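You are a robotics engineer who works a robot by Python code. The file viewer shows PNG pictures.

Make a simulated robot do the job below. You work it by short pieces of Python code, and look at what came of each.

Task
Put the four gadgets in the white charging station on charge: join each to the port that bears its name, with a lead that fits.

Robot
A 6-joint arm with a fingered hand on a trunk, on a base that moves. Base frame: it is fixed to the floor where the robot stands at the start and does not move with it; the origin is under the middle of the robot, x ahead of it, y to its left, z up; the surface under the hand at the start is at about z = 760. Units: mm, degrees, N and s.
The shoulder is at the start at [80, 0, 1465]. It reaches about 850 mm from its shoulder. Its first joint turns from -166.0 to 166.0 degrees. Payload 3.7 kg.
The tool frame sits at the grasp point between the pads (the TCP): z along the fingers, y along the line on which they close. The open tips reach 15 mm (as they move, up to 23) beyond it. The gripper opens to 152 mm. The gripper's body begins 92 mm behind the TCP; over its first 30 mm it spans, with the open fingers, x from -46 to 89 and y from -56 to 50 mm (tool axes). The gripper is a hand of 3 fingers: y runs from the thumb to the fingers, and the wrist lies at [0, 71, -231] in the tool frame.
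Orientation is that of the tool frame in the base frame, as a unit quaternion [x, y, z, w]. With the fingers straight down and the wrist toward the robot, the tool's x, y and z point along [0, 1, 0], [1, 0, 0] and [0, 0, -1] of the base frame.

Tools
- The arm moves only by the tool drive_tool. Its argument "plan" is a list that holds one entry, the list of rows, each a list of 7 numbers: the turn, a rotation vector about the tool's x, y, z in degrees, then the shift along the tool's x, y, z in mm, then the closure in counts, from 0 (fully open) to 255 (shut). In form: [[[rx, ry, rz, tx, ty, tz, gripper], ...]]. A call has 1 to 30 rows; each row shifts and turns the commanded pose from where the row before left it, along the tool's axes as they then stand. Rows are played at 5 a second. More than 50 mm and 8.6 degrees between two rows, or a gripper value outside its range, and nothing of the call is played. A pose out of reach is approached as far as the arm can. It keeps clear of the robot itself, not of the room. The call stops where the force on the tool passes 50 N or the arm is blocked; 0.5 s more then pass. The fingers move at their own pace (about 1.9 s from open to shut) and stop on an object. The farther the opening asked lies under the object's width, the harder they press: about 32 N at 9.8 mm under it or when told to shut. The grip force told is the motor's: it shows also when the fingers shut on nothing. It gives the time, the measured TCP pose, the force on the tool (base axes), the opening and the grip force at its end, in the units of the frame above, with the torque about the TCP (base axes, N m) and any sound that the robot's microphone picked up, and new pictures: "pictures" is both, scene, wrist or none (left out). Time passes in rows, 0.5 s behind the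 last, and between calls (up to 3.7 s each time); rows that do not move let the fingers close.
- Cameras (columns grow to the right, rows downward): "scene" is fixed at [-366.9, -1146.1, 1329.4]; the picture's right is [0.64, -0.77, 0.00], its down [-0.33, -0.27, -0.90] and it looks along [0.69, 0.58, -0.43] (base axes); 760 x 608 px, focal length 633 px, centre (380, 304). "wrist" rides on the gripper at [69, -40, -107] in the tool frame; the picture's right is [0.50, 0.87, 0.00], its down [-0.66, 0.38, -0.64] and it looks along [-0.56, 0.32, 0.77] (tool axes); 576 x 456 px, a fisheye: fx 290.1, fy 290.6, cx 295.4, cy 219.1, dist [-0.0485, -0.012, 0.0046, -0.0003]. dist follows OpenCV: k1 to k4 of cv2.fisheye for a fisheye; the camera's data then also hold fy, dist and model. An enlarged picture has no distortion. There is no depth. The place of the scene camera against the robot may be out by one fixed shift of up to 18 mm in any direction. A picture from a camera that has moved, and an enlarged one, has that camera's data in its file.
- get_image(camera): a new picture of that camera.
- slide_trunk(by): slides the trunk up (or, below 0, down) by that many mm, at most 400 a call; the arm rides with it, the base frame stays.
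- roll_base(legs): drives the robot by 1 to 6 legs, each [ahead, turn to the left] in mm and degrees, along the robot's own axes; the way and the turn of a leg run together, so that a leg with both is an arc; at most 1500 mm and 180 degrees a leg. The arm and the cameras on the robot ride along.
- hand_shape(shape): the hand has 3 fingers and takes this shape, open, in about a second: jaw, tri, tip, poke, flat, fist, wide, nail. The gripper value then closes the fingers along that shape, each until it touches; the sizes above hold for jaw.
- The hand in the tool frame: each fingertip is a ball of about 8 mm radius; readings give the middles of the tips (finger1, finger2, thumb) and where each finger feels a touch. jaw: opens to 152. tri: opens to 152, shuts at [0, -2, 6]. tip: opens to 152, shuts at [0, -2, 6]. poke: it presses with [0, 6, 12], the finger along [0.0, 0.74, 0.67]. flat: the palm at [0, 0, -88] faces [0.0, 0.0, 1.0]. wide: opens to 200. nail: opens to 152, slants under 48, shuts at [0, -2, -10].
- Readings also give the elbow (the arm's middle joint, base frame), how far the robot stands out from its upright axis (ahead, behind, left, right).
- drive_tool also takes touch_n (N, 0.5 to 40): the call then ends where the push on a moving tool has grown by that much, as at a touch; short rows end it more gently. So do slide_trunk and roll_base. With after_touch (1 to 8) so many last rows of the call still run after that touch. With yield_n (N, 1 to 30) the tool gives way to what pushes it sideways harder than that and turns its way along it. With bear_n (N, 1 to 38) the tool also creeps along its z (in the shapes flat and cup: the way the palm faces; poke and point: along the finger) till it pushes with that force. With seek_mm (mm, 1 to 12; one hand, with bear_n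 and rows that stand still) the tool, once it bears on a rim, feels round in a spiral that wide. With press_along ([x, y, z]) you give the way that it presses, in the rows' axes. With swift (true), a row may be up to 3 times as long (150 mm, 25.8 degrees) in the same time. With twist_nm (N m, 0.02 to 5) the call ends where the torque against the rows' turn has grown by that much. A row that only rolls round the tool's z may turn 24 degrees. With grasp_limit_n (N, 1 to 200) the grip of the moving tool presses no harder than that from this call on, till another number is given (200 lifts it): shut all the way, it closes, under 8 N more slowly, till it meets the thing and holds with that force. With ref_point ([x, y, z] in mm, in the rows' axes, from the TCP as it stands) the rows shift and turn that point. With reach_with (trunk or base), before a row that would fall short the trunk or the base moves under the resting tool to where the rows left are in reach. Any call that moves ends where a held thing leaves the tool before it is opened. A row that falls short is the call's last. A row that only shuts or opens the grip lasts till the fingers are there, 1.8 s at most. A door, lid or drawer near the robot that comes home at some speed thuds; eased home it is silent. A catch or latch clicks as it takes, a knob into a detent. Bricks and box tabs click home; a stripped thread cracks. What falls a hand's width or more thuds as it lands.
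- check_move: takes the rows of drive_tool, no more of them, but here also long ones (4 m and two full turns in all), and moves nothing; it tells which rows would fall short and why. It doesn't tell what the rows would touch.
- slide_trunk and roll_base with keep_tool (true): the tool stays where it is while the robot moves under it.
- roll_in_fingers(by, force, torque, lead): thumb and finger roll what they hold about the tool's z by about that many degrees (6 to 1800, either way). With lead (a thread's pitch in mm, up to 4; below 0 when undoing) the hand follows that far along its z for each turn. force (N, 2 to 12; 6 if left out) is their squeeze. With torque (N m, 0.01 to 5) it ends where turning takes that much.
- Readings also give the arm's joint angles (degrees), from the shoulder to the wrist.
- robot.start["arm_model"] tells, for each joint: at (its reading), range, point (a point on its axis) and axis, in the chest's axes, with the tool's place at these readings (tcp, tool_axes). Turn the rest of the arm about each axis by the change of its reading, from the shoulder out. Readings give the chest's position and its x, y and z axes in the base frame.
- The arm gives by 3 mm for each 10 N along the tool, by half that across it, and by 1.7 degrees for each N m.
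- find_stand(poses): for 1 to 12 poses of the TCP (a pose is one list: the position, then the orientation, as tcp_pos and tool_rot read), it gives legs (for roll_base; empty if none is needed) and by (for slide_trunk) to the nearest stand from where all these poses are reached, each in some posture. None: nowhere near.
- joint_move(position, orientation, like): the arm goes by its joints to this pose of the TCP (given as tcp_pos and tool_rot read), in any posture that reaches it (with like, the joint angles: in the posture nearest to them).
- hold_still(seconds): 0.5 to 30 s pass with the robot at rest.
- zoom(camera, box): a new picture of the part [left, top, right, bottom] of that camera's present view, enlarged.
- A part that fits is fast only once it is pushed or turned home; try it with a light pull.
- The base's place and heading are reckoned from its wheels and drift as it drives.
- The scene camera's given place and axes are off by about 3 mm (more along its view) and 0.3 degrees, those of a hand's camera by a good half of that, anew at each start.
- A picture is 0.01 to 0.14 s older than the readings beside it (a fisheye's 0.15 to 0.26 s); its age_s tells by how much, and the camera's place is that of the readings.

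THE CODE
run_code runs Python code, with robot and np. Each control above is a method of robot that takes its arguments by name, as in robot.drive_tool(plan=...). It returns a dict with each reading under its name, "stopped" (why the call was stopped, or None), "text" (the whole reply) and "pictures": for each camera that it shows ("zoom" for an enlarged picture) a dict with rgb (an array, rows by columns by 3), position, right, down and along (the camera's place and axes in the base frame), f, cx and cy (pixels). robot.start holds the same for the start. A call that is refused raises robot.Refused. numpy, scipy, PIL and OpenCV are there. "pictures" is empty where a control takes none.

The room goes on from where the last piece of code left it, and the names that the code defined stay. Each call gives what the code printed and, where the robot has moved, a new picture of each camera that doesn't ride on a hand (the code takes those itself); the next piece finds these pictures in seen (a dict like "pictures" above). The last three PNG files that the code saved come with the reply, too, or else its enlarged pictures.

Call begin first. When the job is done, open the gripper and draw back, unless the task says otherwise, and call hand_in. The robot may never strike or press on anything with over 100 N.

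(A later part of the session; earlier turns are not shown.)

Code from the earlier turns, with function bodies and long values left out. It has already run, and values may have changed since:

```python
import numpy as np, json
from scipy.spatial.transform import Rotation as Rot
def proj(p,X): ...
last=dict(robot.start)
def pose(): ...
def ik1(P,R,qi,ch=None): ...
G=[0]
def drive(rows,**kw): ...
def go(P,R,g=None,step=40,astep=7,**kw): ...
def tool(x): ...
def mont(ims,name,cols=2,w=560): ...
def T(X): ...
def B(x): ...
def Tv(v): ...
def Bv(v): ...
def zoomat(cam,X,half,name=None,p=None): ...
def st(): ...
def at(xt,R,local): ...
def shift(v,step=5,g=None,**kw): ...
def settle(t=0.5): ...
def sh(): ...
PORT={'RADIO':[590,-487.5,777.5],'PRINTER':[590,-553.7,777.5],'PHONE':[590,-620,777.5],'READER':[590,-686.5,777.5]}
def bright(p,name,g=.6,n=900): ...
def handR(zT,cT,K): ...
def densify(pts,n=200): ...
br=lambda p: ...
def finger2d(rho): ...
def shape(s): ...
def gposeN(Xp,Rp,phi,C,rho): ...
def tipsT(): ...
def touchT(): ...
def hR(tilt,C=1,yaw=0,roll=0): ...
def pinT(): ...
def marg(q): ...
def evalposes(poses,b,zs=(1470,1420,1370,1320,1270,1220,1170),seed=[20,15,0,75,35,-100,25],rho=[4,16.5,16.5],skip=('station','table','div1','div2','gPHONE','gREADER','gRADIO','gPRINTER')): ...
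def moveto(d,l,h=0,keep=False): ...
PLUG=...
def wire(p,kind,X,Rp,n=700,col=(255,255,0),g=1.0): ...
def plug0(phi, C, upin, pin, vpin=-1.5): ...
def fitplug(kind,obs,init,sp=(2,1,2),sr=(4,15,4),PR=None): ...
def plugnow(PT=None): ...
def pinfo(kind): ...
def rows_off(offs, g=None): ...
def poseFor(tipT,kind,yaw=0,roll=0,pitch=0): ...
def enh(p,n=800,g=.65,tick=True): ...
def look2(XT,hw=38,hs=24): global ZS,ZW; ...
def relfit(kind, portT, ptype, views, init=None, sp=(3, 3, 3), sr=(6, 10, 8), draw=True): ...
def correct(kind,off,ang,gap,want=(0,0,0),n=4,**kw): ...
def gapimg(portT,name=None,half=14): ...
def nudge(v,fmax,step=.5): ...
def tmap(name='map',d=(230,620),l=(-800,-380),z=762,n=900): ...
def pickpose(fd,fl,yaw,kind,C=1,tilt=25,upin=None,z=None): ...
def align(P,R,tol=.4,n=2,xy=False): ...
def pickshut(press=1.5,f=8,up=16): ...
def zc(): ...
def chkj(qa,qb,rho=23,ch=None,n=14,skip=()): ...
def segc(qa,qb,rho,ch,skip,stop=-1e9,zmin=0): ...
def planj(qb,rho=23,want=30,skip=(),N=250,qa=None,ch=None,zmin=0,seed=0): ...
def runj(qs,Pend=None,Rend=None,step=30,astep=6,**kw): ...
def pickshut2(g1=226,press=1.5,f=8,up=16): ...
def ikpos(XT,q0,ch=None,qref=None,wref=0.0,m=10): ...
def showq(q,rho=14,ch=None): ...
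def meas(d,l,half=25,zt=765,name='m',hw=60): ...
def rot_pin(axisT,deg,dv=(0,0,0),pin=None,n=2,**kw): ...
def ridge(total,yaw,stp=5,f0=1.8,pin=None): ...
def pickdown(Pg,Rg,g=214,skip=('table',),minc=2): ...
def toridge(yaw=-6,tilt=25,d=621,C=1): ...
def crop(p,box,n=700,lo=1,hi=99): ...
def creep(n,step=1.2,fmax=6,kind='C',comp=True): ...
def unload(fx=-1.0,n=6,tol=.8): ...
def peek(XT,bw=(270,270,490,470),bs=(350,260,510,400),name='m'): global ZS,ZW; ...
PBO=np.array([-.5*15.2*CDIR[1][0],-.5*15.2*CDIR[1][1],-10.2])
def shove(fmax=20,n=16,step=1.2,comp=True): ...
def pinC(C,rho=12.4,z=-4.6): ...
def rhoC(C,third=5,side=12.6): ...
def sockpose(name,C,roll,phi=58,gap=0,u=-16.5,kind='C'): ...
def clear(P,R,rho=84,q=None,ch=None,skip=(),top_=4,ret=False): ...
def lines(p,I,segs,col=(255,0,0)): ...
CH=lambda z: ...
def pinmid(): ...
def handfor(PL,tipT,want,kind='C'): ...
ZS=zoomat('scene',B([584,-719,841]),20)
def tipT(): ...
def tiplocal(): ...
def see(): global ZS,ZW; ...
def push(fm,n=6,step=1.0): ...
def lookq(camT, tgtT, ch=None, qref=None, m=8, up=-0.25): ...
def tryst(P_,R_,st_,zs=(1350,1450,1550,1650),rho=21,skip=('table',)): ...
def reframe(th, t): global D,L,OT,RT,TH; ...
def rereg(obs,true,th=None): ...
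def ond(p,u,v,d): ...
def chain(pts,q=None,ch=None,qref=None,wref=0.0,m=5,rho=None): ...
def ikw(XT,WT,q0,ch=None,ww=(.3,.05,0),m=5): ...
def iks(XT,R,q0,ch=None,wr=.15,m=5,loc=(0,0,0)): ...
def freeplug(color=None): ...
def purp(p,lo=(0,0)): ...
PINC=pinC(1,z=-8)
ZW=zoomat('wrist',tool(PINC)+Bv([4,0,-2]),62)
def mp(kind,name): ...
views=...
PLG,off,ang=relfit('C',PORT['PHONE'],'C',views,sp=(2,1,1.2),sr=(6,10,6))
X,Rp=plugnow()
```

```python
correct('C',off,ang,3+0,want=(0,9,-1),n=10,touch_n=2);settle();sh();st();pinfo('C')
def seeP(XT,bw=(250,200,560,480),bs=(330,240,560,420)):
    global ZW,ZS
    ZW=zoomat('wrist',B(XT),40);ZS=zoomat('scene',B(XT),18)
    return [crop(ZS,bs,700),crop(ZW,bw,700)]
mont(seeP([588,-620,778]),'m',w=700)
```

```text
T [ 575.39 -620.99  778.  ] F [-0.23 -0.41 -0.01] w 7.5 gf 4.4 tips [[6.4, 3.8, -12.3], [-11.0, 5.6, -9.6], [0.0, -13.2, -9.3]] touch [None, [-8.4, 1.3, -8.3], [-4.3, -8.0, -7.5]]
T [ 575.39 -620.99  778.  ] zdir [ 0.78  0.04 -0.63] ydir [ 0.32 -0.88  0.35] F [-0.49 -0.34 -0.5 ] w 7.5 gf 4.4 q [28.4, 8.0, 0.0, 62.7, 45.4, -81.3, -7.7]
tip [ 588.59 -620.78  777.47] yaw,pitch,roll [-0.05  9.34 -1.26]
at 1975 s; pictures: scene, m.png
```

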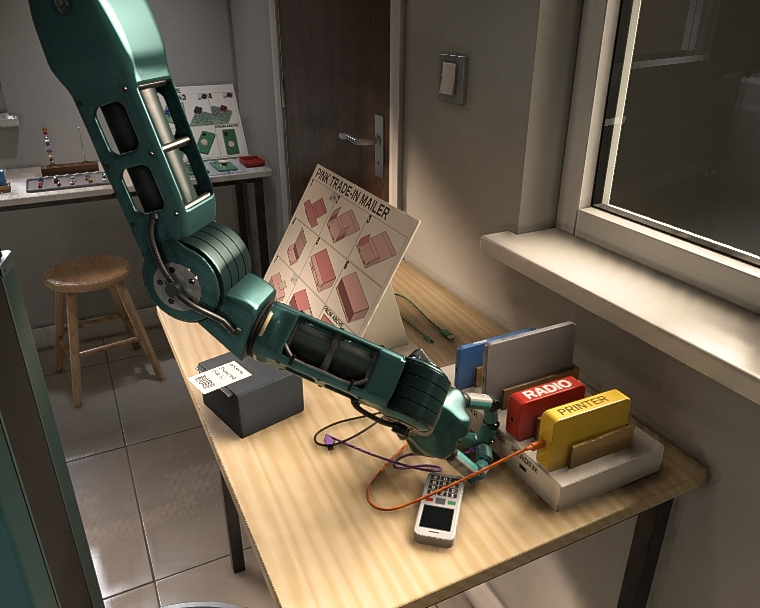

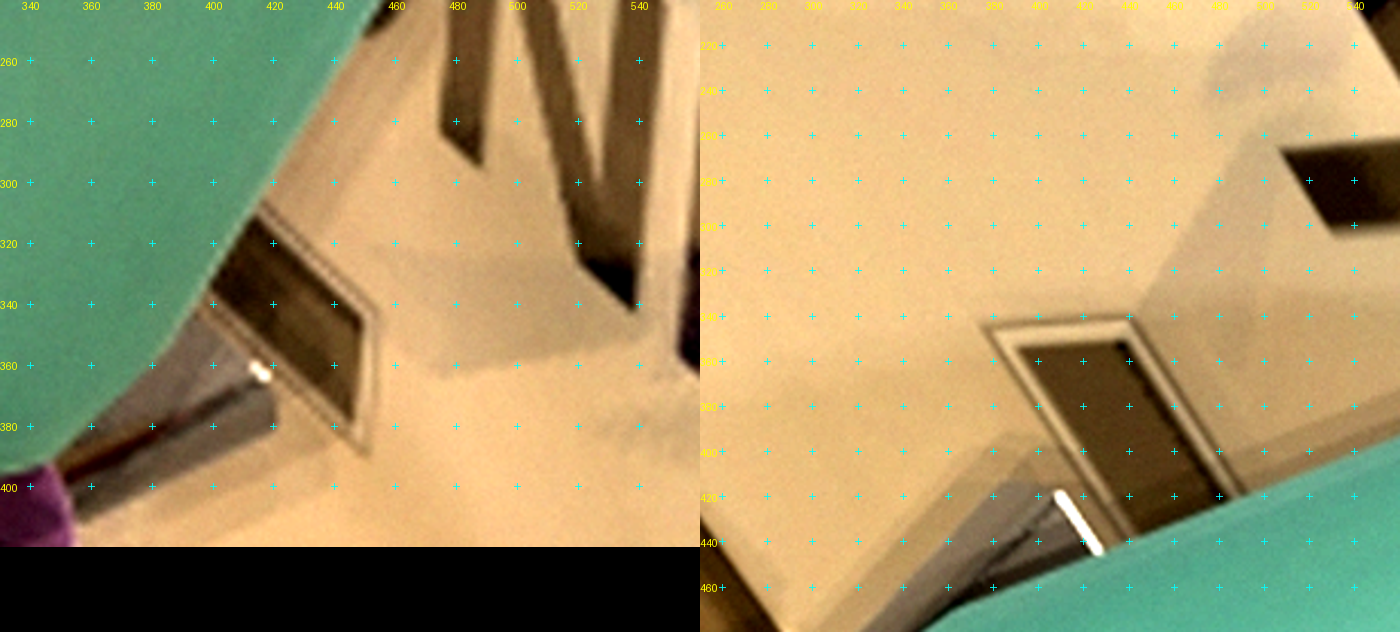

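```python
views=[(ZS,{'tr':(449,345),'br':(446,381)},{'tip_tr':(420,364),'tip_br':(421,384),'L_br':(355,414)}),
       (ZW,{'tl':(438,351),'bl':(389,353)},{'tip_tl':(409,412),'tip_bl':(381,411),'L_bl':(320,478)})]
PLG,off,ang=relfit('C',PORT['PHONE'],'C',views,sp=(2,2,2),sr=(2,3,2),draw=False)
```

```text
tip-port [-2.82 -0.78 -0.16] yaw,pitch,roll [-0.25  6.43 -1.74] maxres 1.4 camoff [array([ 0.94, -0.16,  0.92]), array([-0.82,  3.12, -0.97])]
at 1975 s; pictures: none, as the robot has not moved
```

```python
nudge([1.2,.8,.2],3);pinfo('C');ims=seeP([588,-620,778])
creep(4,step=.9,fmax=3)
mont(ims+seeP([588,-620,778]),'m',w=650)
```

```text
[ 574.8  -620.66  777.8 ] F [-0.2  0.1 -0.4] w 7.5 gf 4.4 [None, array([ 565.22, -626.11,  776.4 ]), array([ 564.89, -616.58,  777.21])] None [] []
tip [ 586.59 -620.45  777.14] yaw,pitch,roll [-0.25  6.43 -1.74]
[ 588.62 -620.4   775.84] F [-0.08  0.17 -0.16] w 7.5 gf 4.3 [None, [-8.5, 0.6, -6.9], [-4.2, -7.7, -6.9]] None
[ 589.   -620.25  775.94] F [-1.51  0.03 -0.18] w 7.6 gf 4.4 [None, [-7.7, 1.8, -6.3], [-4.2, -8.4, -7.0]] None
[ 589.72 -619.88  776.24] F [-1.91 -0.2   0.1 ] w 7.0 gf 9.7 [[22.0, 14.0, -6.7], [-7.8, 1.0, -5.5], [-3.0, -7.7, -5.9]] None
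[ 589.81 -620.18  776.24] F [-3.01 -0.41 -0.69] w 6.6 gf 10.2 [[22.9, 13.0, -7.0], [-8.2, 1.3, -6.5], [-2.7, -8.5, -6.0]] None
at 1983 s; pictures: scene, m.png
```

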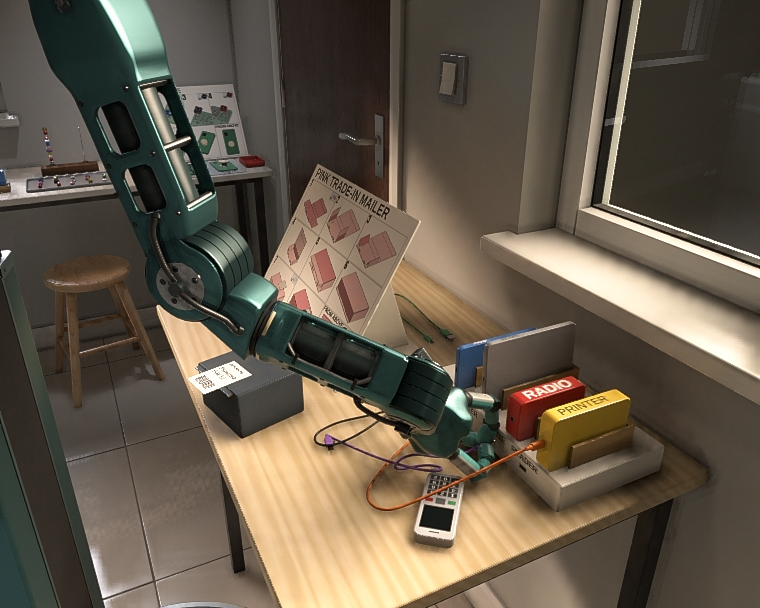

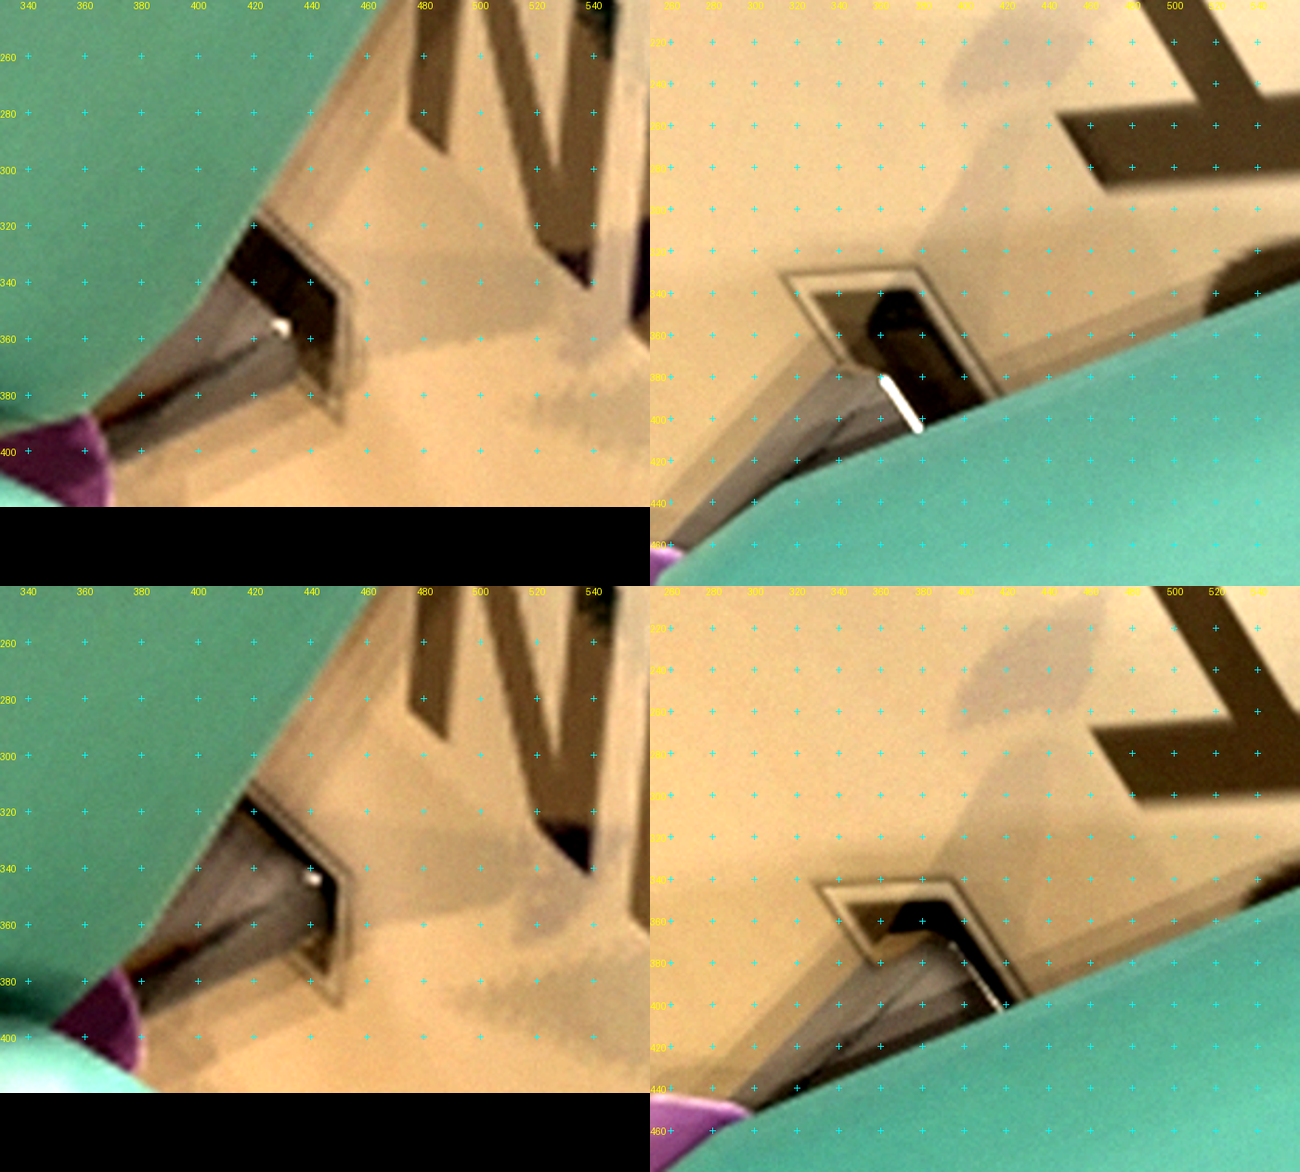

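```python
PC=np.array([-5.5,-3.5,-6.2]);P,R=pose();X=tool(PC);print(T(X),np.degrees(np.arccos(-R[2,2])),last['fingertips'])
for dt in (0,5,10,15):
  M=Rot.from_rotvec(np.radians(dt)*Bv([0,-1,0])).as_matrix()
  for adv in (.8,3,6.5):
    P_=X+M@(P-X)+Bv([adv,0,3.2]);q,e=ik1(P_,M@R,np.array(last['joint angles']));print(dt,adv,q.round(0),round(e,1),clear(P_,M@R,rhoC(1,5,12.8),q,top_=3))
print(clear(P,R,rhoC(1,5,12.8),top_=3))
```

```text
[ 569.1  -620.16  775.72] 51.281702690738854 [[4.2, 2.1, -14.5], [-11.0, 5.6, -9.6], [0.1, -11.4, -10.5]]
0 0.8 [ 28.   8.   0.  63.  45. -81.  -7.] 0.0 [(1.9, 'station', 'f1.0.0.7'), (5.0, 'handset', 'f2.1.1.0'), (6.8, 'table', 'f2.0.1.0')]
0 3 [ 28.   9.   0.  62.  46. -81.  -7.] 0.0 [(-0.3, 'station', 'f1.0.0.7'), (6.8, 'handset', 'f2.1.1.0'), (6.8, 'table', 'f2.0.1.0')]
0 6.5 [ 27.   9.   0.  62.  46. -81.  -7.] 0.0 [(-3.7, 'station', 'f1.0.0.7'), (6.8, 'table', 'f2.0.1.0'), (9.1, 'gRADIO', 'f1.1.0.3')]
5 0.8 [ 30.   8.   0.  60.  49. -79. -14.] 0.0 [(2.8, 'handset', 'f2.1.1.0'), (4.2, 'station', 'f1.0.0.7'), (5.4, 'table', 'f2.0.1.0')]
5 3 [ 29.   8.   0.  60.  49. -79. -14.] 0.0 [(2.0, 'station', 'f1.0.0.7'), (4.1, 'handset', 'f2.2.0.3'), (5.4, 'table', 'f2.0.1.0')]
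5 6.5 [ 29.   8.   0.  59.  49. -78. -14.] 0.0 [(-1.4, 'station', 'f1.0.0.7'), (5.4, 'table', 'f2.0.1.0'), (5.5, 'handset', 'f2.2.0.3')]
10 0.8 [ 31.   7.   0.  57.  53. -76. -22.] 0.0 [(-1.5, 'handset', 'f2.2.0.3'), (4.1, 'table', 'f2.0.1.0'), (6.6, 'station', 'f1.0.0.7')]
10 3 [ 31.   8.   0.  56.  53. -76. -22.] 0.0 [(-1.0, 'handset', 'f2.2.0.3'), (4.1, 'table', 'f2.0.1.0'), (4.4, 'station', 'f1.0.0.7')]
10 6.5 [ 31.   8.   0.  56.  54. -76. -22.] 0.0 [(0.7, 'handset', 'f2.2.0.3'), (1.0, 'station', 'f1.0.0.7'), (4.1, 'table', 'f2.0.1.0')]
15 0.8 [ 33.   8.   0.  52.  58. -74. -31.] 0.0 [(-6.6, 'handset', 'f2.2.0.3'), (2.2, 'table', 'f2.1.1.0'), (8.9, 'station', 'f1.0.0.7')]
15 3 [ 33.   8.   0.  51.  58. -74. -31.] 0.0 [(-5.8, 'handset', 'f2.2.0.3'), (2.2, 'table', 'f2.1.1.0'), (6.7, 'station', 'f1.0.0.7')]
15 6.5 [ 32.   9.   0.  51.  58. -74. -31.] 0.0 [(-3.4, 'handset', 'f2.2.0.3'), (2.2, 'table', 'f2.1.1.0'), (3.3, 'station', 'f1.0.0.7')]
[(1.2, 'station', 'f1.0.1.0'), (2.8, 'handset', 'f2.1.1.0'), (3.6, 'table', 'f2.0.1.0')]
at 1983 s; pictures: none, as the robot has not moved
```

```python
ims=[]
for i in range(3):
    F=Tv(last['mean force']);dd=np.clip((F[0]+3.3)*.35,-.5,.6)+.25
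    rot_pin([0,-1,0],2,[dd,0,1.1],PC,n=3);settle();print(T(tool(PC)),Tv(last['mean force']),last['grip_force'],last['touch'])
    if i!=1: ims+=seeP([588,-620,778])
mont(ims,'m',w=650);enh(zoomat('scene',B([570,-620,780]),30)).save('zs.png')
```

```text
[ 570.33 -619.64  777.24] [-2.93 -0.23 -2.03] 10.6 [None, [-7.8, 1.6, -5.5], [-3.4, -7.9, -6.2]]
[ 568.91 -619.43  777.03] [-2.91 -0.52 -2.54] 10.1 [None, [-8.2, 1.4, -5.7], [-4.8, -7.9, -6.2]]
[ 570.35 -618.59  780.43] [-2.77  0.04 -3.12] 10.1 [None, [-8.2, 1.0, -5.6], [-4.4, -7.7, -5.4]]
at 1988 s; pictures: scene, m.png, zs.png
```

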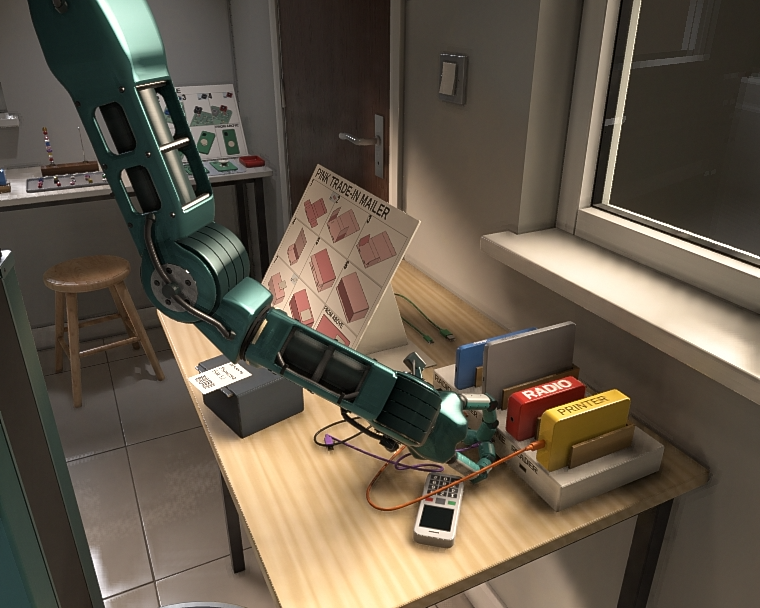

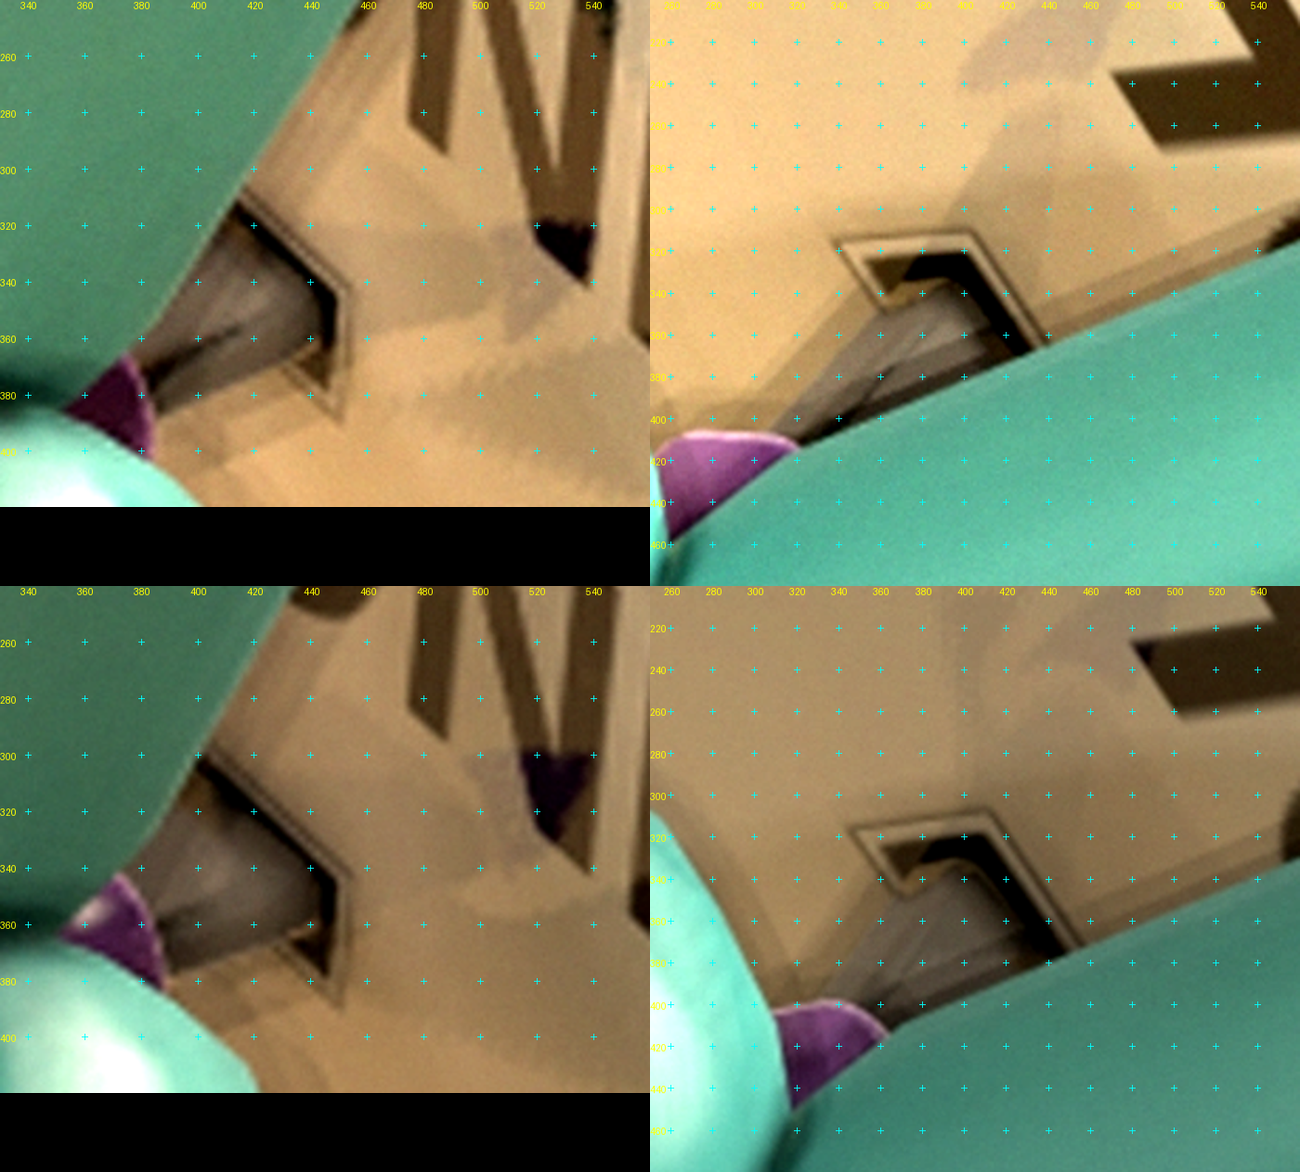

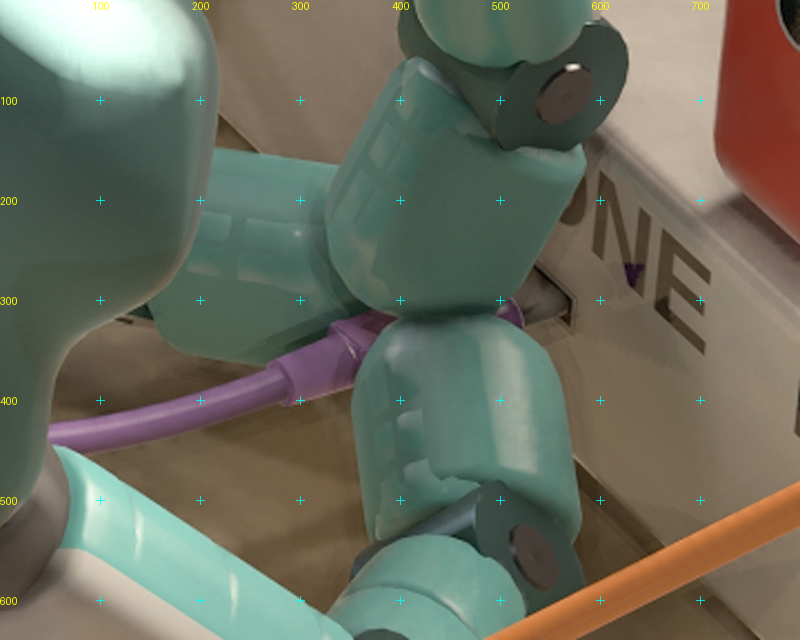

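```python
def push(fm,n=6,step=1.0,ref=None,kz=.0,kl=.0):
    for i in range(n):
        F=Tv(last['mean force']);x=T(tool(PC))
        lat=np.zeros(2) if ref is None else np.clip((np.array(ref)-x[1:])*.4,-.5,.5)*(np.abs(np.array(ref)-x[1:])>.8)
        r=shift([step,lat[0]+np.clip(F[1]*kl,-.4,.4)*(abs(F[1])>1),lat[1]+np.clip(F[2]*kz,-.4,.4)*(abs(F[2])>1)],step=.5);h=r.get('heard');r=settle();h=h or r.get('heard');F=Tv(last['mean force'])
        print(T(tool(PC)),'F',F,'w',last['grip_width'],'gf',last['grip_force'],last['touch'],h)
        if h or F[0]<-fm: return h
nudge([.5,-.4,-.6],8)
drive([[0,0,0,0,0,0,255]]*3,grasp_limit_n=24);settle();sh()
ims=seeP([588,-620,778])
h=push(9,n=5,step=1.1,ref=(-619.5,779.5),kl=.2)
mont(ims+seeP([588,-620,778]),'m',w=650);enh(zoomat('scene',B([570,-620,780]),30)).save('zs.png')
```

```text
[ 579.73 -619.7   780.5 ] F [-4.16  0.43 -1.94] w 6.8 gf 10.0 [None, array([ 570.72, -624.53,  778.57]), array([ 570.9 , -615.43,  777.9 ])] None [] []
T [ 579.65 -619.76  780.2 ] F [-4.66  0.23 -2.97] w 5.5 gf 24.1 tips [[1.8, 1.5, -14.6], [-11.0, 5.6, -9.6], [0.6, -11.7, -9.8]] touch [None, [-8.5, 0.8, -6.1], [-2.8, -6.8, -6.6]]
[ 571.06 -619.45  778.34] F [-6.05  0.19 -4.23] w 5.5 gf 23.7 [[-3.6, -1.6, -9.2], [-8.7, 1.3, -6.2], [-3.3, -6.9, -5.8]] None
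[ 571.14 -619.39  778.24] F [-7.45  0.29 -4.29] w 5.5 gf 23.7 [[-3.9, -1.4, -9.0], [-7.8, 0.6, -5.5], [-3.2, -6.6, -6.1]] None
[ 571.28 -619.42  778.74] F [-7.71 -0.03 -5.61] w 5.5 gf 23.8 [[-4.6, -2.3, -9.4], [-7.8, 1.1, -4.6], [-3.2, -7.4, -5.9]] None
[ 571.63 -619.05  778.34] F [-8.64 -0.53 -3.99] w 5.0 gf 24.0 [None, [-7.5, 0.8, -5.6], [-3.5, -7.3, -7.0]] None
[ 572.04 -619.11  778.78] F [-10.19  -1.37  -4.73] w 4.9 gf 23.7 [None, [-8.2, 0.1, -6.3], [-3.4, -7.2, -7.4]] None
at 1999 s; pictures: scene, m.png, zs.png
```

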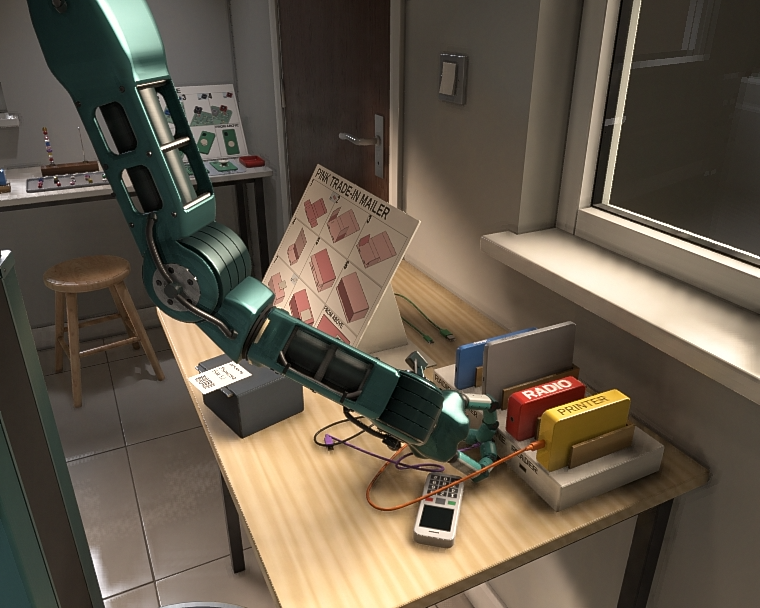

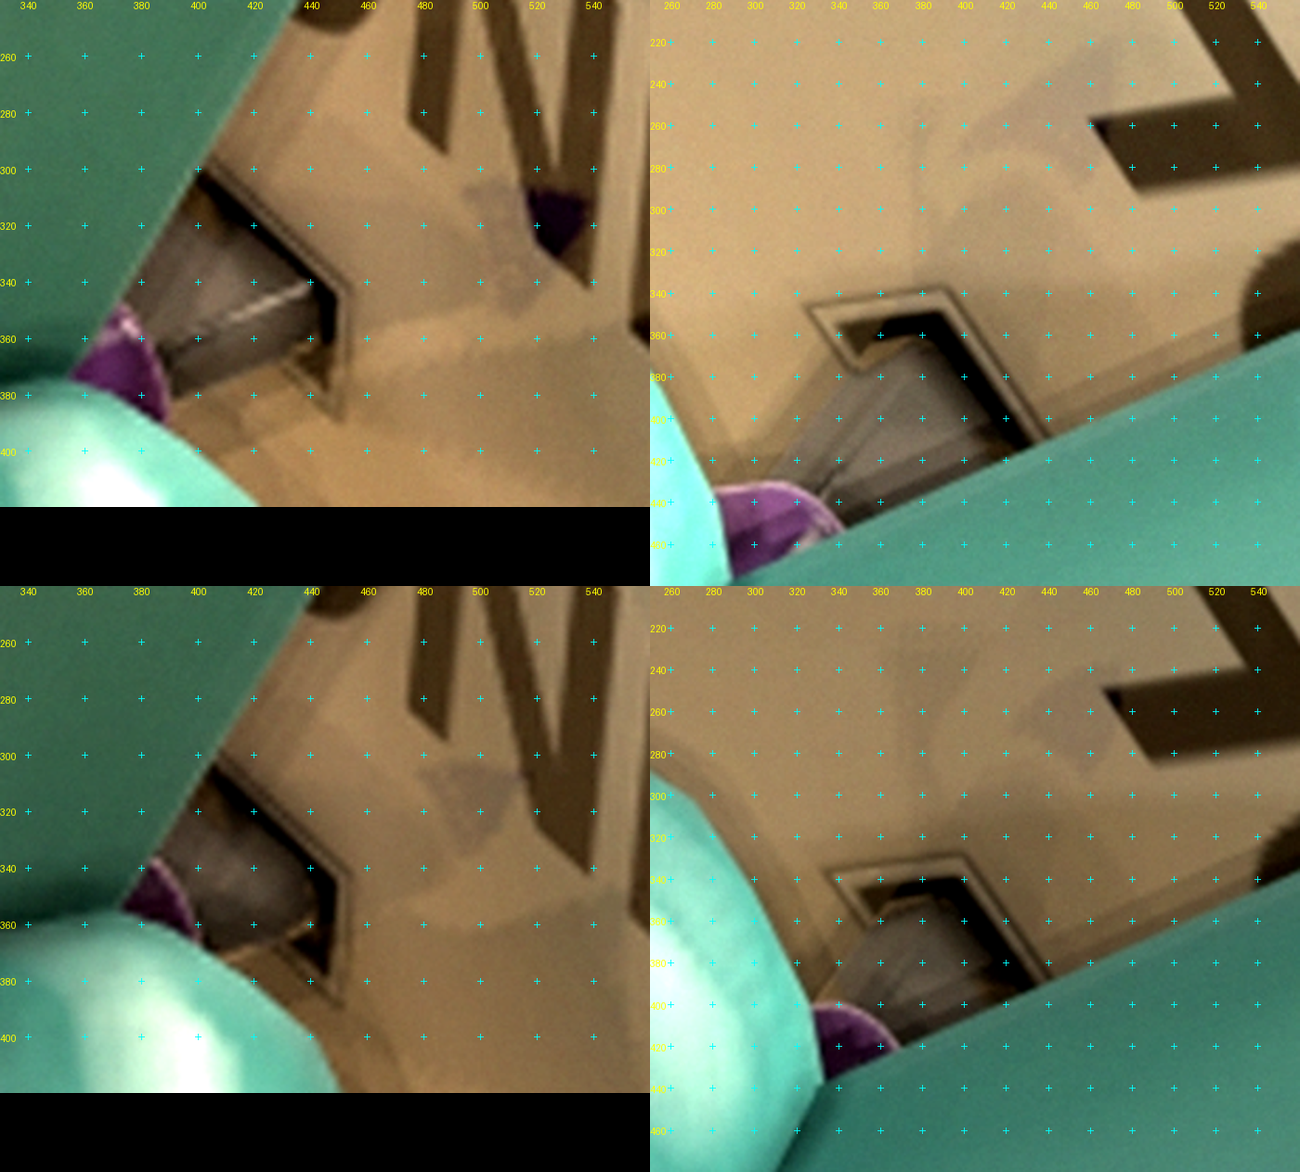

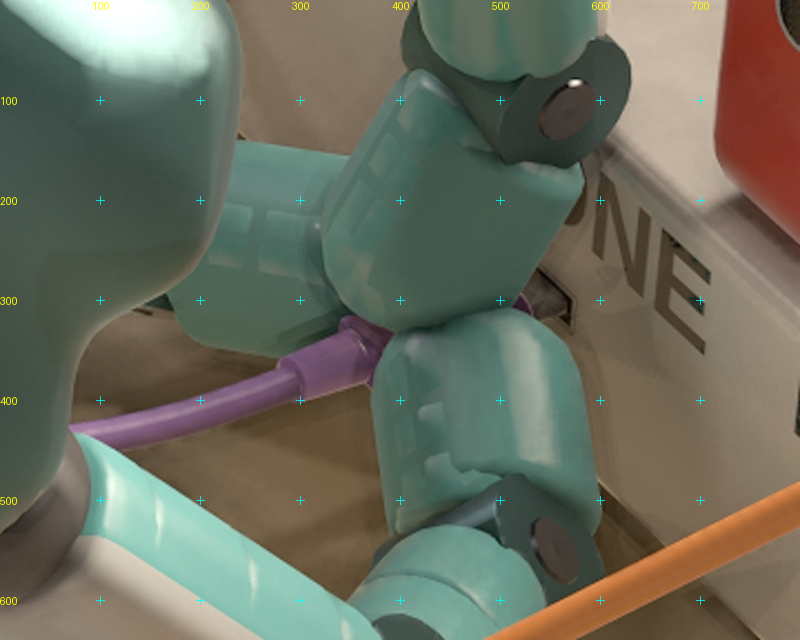

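```python
nudge([.5,-.3,-1.1],20)
h=push(21,n=10,step=1.2,kl=.2)
mont(seeP([588,-620,778]),'m',w=650);enh(zoomat('scene',B([570,-620,780]),30)).save('zs.png')
```

```text
[ 581.08 -619.38  780.2 ] F [-10.86  -1.37  -3.63] w 4.9 gf 23.9 [None, array([ 573.01, -623.71,  777.93]), array([ 571.99, -615.39,  779.04])] None [] []
[ 572.81 -619.72  778.54] F [-11.88  -0.95  -3.98] w 4.9 gf 24.0 [None, [-8.8, 1.4, -5.7], [-4.0, -6.3, -7.0]] None
[ 573.64 -620.23  778.38] F [-12.66  -0.49  -3.82] w 5.0 gf 24.1 [None, [-8.4, 0.7, -6.6], [-3.3, -7.2, -7.4]] None
[ 575.07 -619.85  777.18] F [-12.22  -1.01  -4.46] w 5.2 gf 24.0 [None, [-8.0, 0.9, -6.3], [-2.6, -7.2, -7.0]] None
[ 576.04 -619.66  778.18] F [-13.36   0.1   -3.33] w 5.4 gf 24.0 [[18.0, 10.0, -7.9], [-8.3, 0.8, -6.0], [-2.3, -7.2, -6.7]] None
[ 576.46 -619.74  778.38] F [-15.54  -1.02  -4.97] w 5.4 gf 24.0 [None, [-8.0, 1.4, -5.2], [-3.5, -7.0, -7.5]] None
[ 576.74 -619.79  778.48] F [-17.18  -1.15  -4.53] w 5.5 gf 24.4 [None, [-8.3, 1.3, -5.9], [-3.2, -7.3, -6.9]] None
[ 576.04 -619.66  778.18] F [-17.17  -0.8   -4.95] w 5.5 gf 23.9 [None, [-8.8, 0.4, -6.1], [-2.9, -7.4, -6.8]] None
[ 576.46 -619.74  778.28] F [-18.72  -0.72  -4.36] w 5.5 gf 23.7 [None, [-8.7, 1.2, -5.5], [-3.3, -6.7, -6.6]] None
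[ 579.74 -619.57  779.64] F [-16.4    0.16  -1.5 ] w 4.8 gf 23.9 [[0.3, -0.1, -12.8], [-7.7, 1.6, -3.7], [-3.6, -8.1, -4.7]] None
[ 579.82 -619.52  779.64] F [-17.33  -1.1   -2.17] w 4.8 gf 23.7 [[-0.1, 0.3, -13.5], [-8.1, 0.7, -3.6], [-3.2, -7.7, -4.0]] None
at 2015 s; pictures: scene, m.png, zs.png
```

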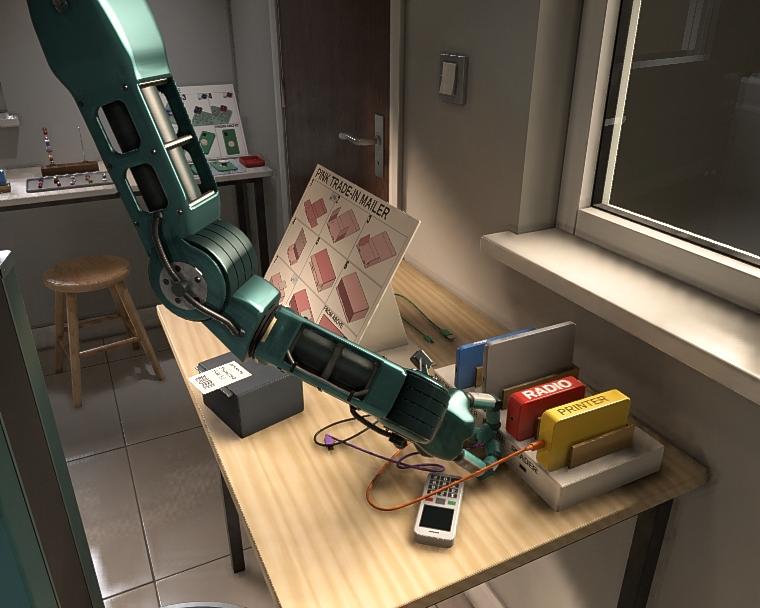

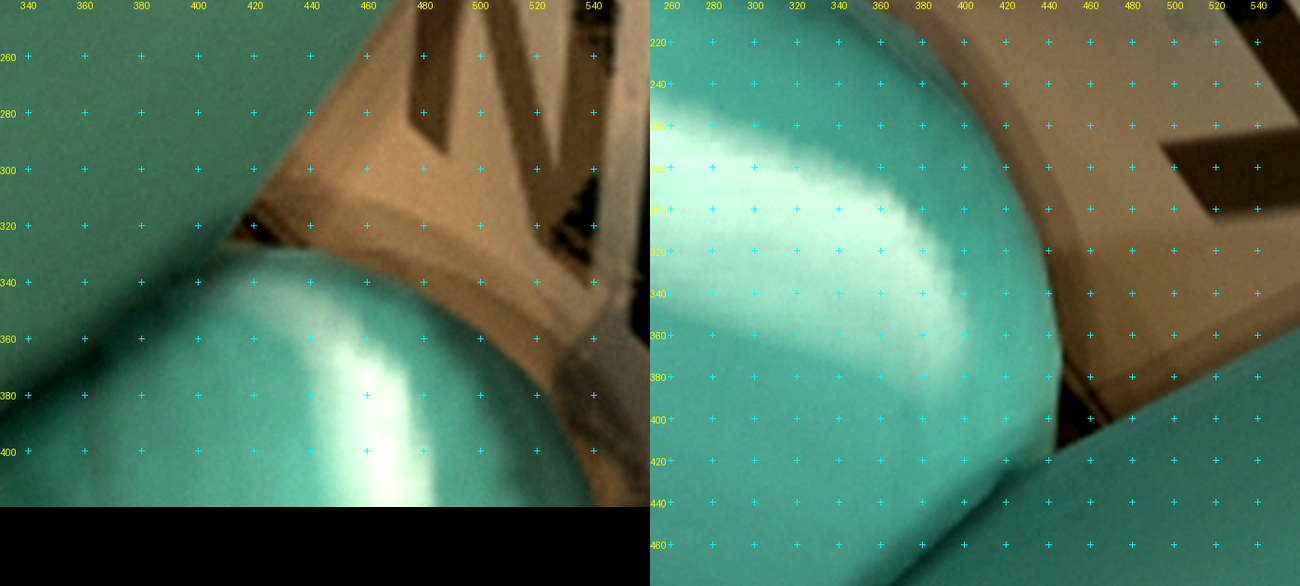

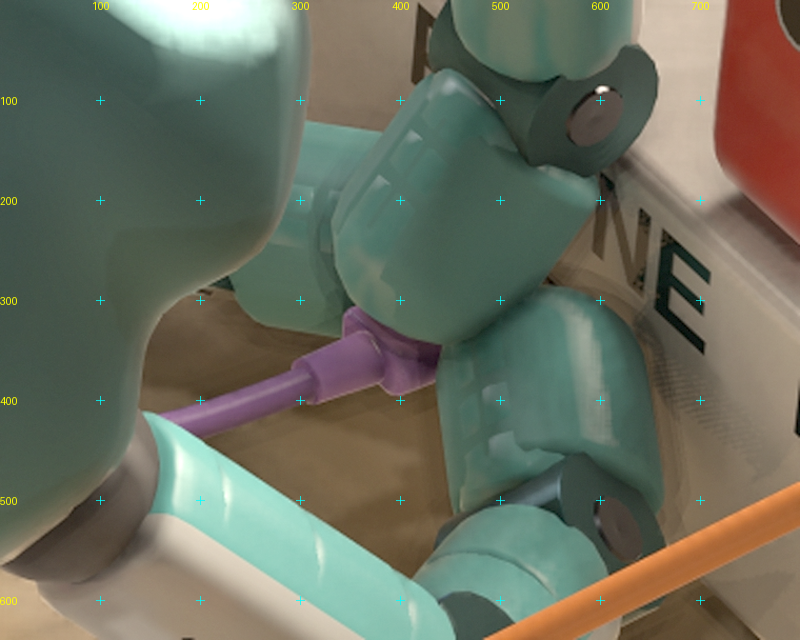

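```python
drive([[0,0,0,0,0,0,255]]*2,grasp_limit_n=8);settle()
unload(fx=-1,n=9)
G[0]=232;drive([[0,0,0,0,0,0,232]]*3,grasp_limit_n=5);settle();sh();print(T(tool(PBO)),np.degrees(np.arccos(-pose()[1][2,2])))
R_=hR(47,1)
for d_ in (566,561,558,565):
    P_=at([d_,-620,777.8],R_,PBO);print(d_,clear(P_,R_,15,top_=3))
enh(zoomat('scene',B([570,-620,780]),30)).save('zs.png')
```

```text
[ 589.13 -619.79  782.2 ] F [-15.83   0.54  -0.18] w 5.4 gf 8.3 [array([ 584.  , -620.43,  796.9 ]), array([ 582.08, -624.47,  778.81]), array([ 579.34, -615.22,  780.51])] None [] []
[ 588.46 -619.52  782.4 ] F [-12.24  -0.56  -1.4 ] w 5.4 gf 8.0 [array([ 582.56, -621.07,  795.85]), array([ 581.14, -624.72,  779.62]), array([ 578.12, -614.85,  780.04])] None [] []
[ 588.38 -619.58  782.5 ] F [-9.97  1.29  0.5 ] w 5.1 gf 7.5 [array([ 582.81, -620.54,  795.64]), array([ 580.55, -624.54,  779.87]), array([ 577.9 , -615.02,  780.26])] None [] []
[ 588.3  -619.64  782.5 ] F [-8.09  0.98  0.28] w 5.1 gf 8.5 [array([ 582.79, -620.58,  794.58]), array([ 580.16, -624.77,  780.32]), array([ 578.2 , -614.94,  780.34])] None [] []
[ 588.3  -619.64  782.5 ] F [-5.93 -0.54 -0.54] w 5.3 gf 7.6 [array([ 581.32, -620.57,  793.82]), array([ 578.79, -624.92,  779.63]), array([ 577.87, -615.65,  780.45])] None [] []
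[ 588.08 -619.67  782.6 ] F [-2.85  0.72 -0.76] w 5.2 gf 8.0 [array([ 579.3 , -619.58,  792.11]), array([ 579.43, -625.35,  779.19]), array([ 577.85, -615.13,  780.35])] None [] []
[ 587.36 -620.04  782.4 ] F [-2.35  0.31  0.36] w 4.1 gf 8.1 [array([ 578.  , -619.53,  788.05]), array([ 577.79, -626.55,  779.57]), array([ 578.17, -615.11,  780.5 ])] None [] []
[ 587.44 -619.98  782.3 ] F [-1.82 -0.    1.31] w 4.1 gf 7.6 [array([ 579.  , -620.45,  788.93]), array([ 578.88, -625.01,  780.04]), array([ 577.78, -615.3 ,  779.65])] None [] []
[ 587.44 -619.98  782.3 ] F [-1.75  0.18  0.82] w 4.1 gf 8.0 [array([ 578.85, -620.59,  789.25]), array([ 579.42, -624.31,  780.2 ]), array([ 577.27, -614.75,  780.01])] None [] []
T [ 588.06 -620.17  783.8 ] F [-1.06 -0.21  0.13] w 11.9 gf 0.1 tips [[4.0, 1.8, -16.7], [-14.8, 8.7, -8.1], [-0.4, -16.1, -8.3]] touch [[13.8, 9.3, -8.8], None, None]
[ 575.37 -620.38  782.91] 57.38893161936723
566 [(-3.9, 'station', 'f1.0.0.7'), (5.5, 'table', 'f3.0.1.0'), (6.0, 'handset', 'f2.1.1.0')]
561 [(-0.1, 'station', 'f1.0.0.7'), (2.6, 'handset', 'f2.1.1.0'), (5.5, 'table', 'f3.0.1.0')]
558 [(1.1, 'handset', 'f2.1.1.0'), (2.6, 'station', 'f1.0.0.7'), (5.5, 'table', 'f3.0.1.0')]
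565 [(-3.2, 'station', 'f1.0.0.7'), (5.2, 'handset', 'f2.1.1.0'), (5.5, 'table', 'f3.0.1.0')]
at 2032 s; pictures: scene, zs.png
```

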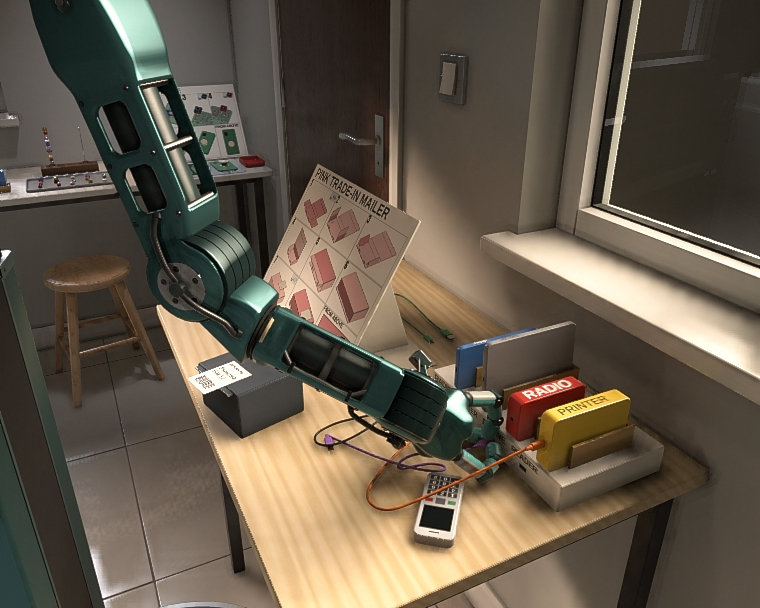

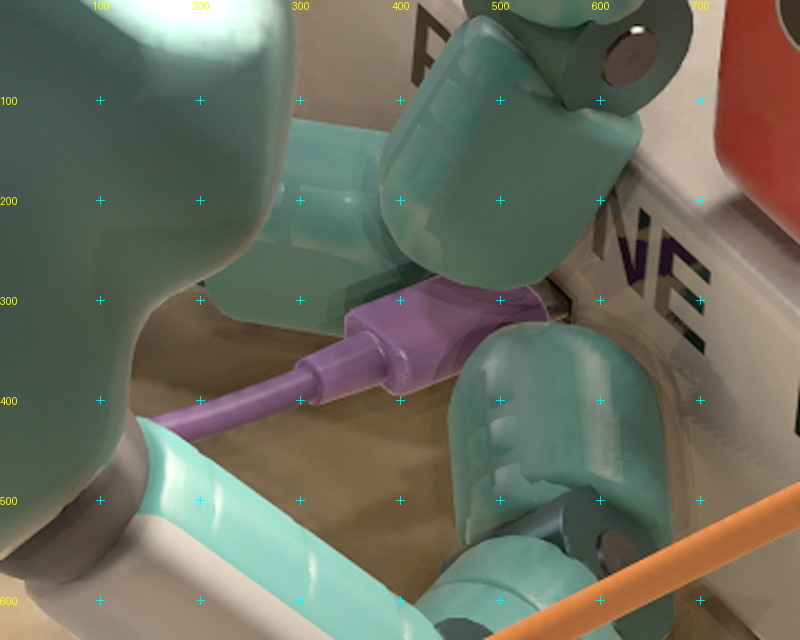

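```python
R_=hR(50,1)
go(at([567,-620,781],hR(54,1),PBO),hR(54,1),step=1.5,astep=1,touch_n=3)
go(at([560,-620,778.3],R_,PBO),R_,step=1.2,astep=1,touch_n=3);align(at([560,-620,778.3],R_,PBO),R_,tol=.7);sh()
a=enh(zoomat('scene',B([570,-620,780]),30))
G[0]=247;drive([[0,0,0,0,0,0,247]]*4,grasp_limit_n=3);settle();sh();print(tipsT())
mont([a,enh(zoomat('scene',B([570,-620,780]),30)),enh(zoomat('wrist',B([572,-620,778]),60))],'m',w=650)
```

```text
T [ 572.54 -619.31  777.2 ] F [ 0.14 -0.15 -0.14] w 14.1 gf 0.1 tips [[13.4, 7.1, -10.7], [-12.6, 7.8, -9.6], [-0.2, -16.2, -10.7]] touch None
T [ 570.91 -619.58  777.2 ] F [-1.33  0.1   0.27] w 7.4 gf 3.3 tips [[9.2, 5.1, -10.6], [-10.8, 5.8, -11.3], [-0.1, -11.0, -11.0]] touch [[3.5, 2.6, -3.9], [-3.6, 2.6, -7.2], [-1.5, -4.3, -8.8]]
[[ 569.57 -619.47  792.07]
 [ 558.12 -630.03  779.49]
 [ 558.88 -610.13  780.06]]
at 2040 s; pictures: scene, m.png
```

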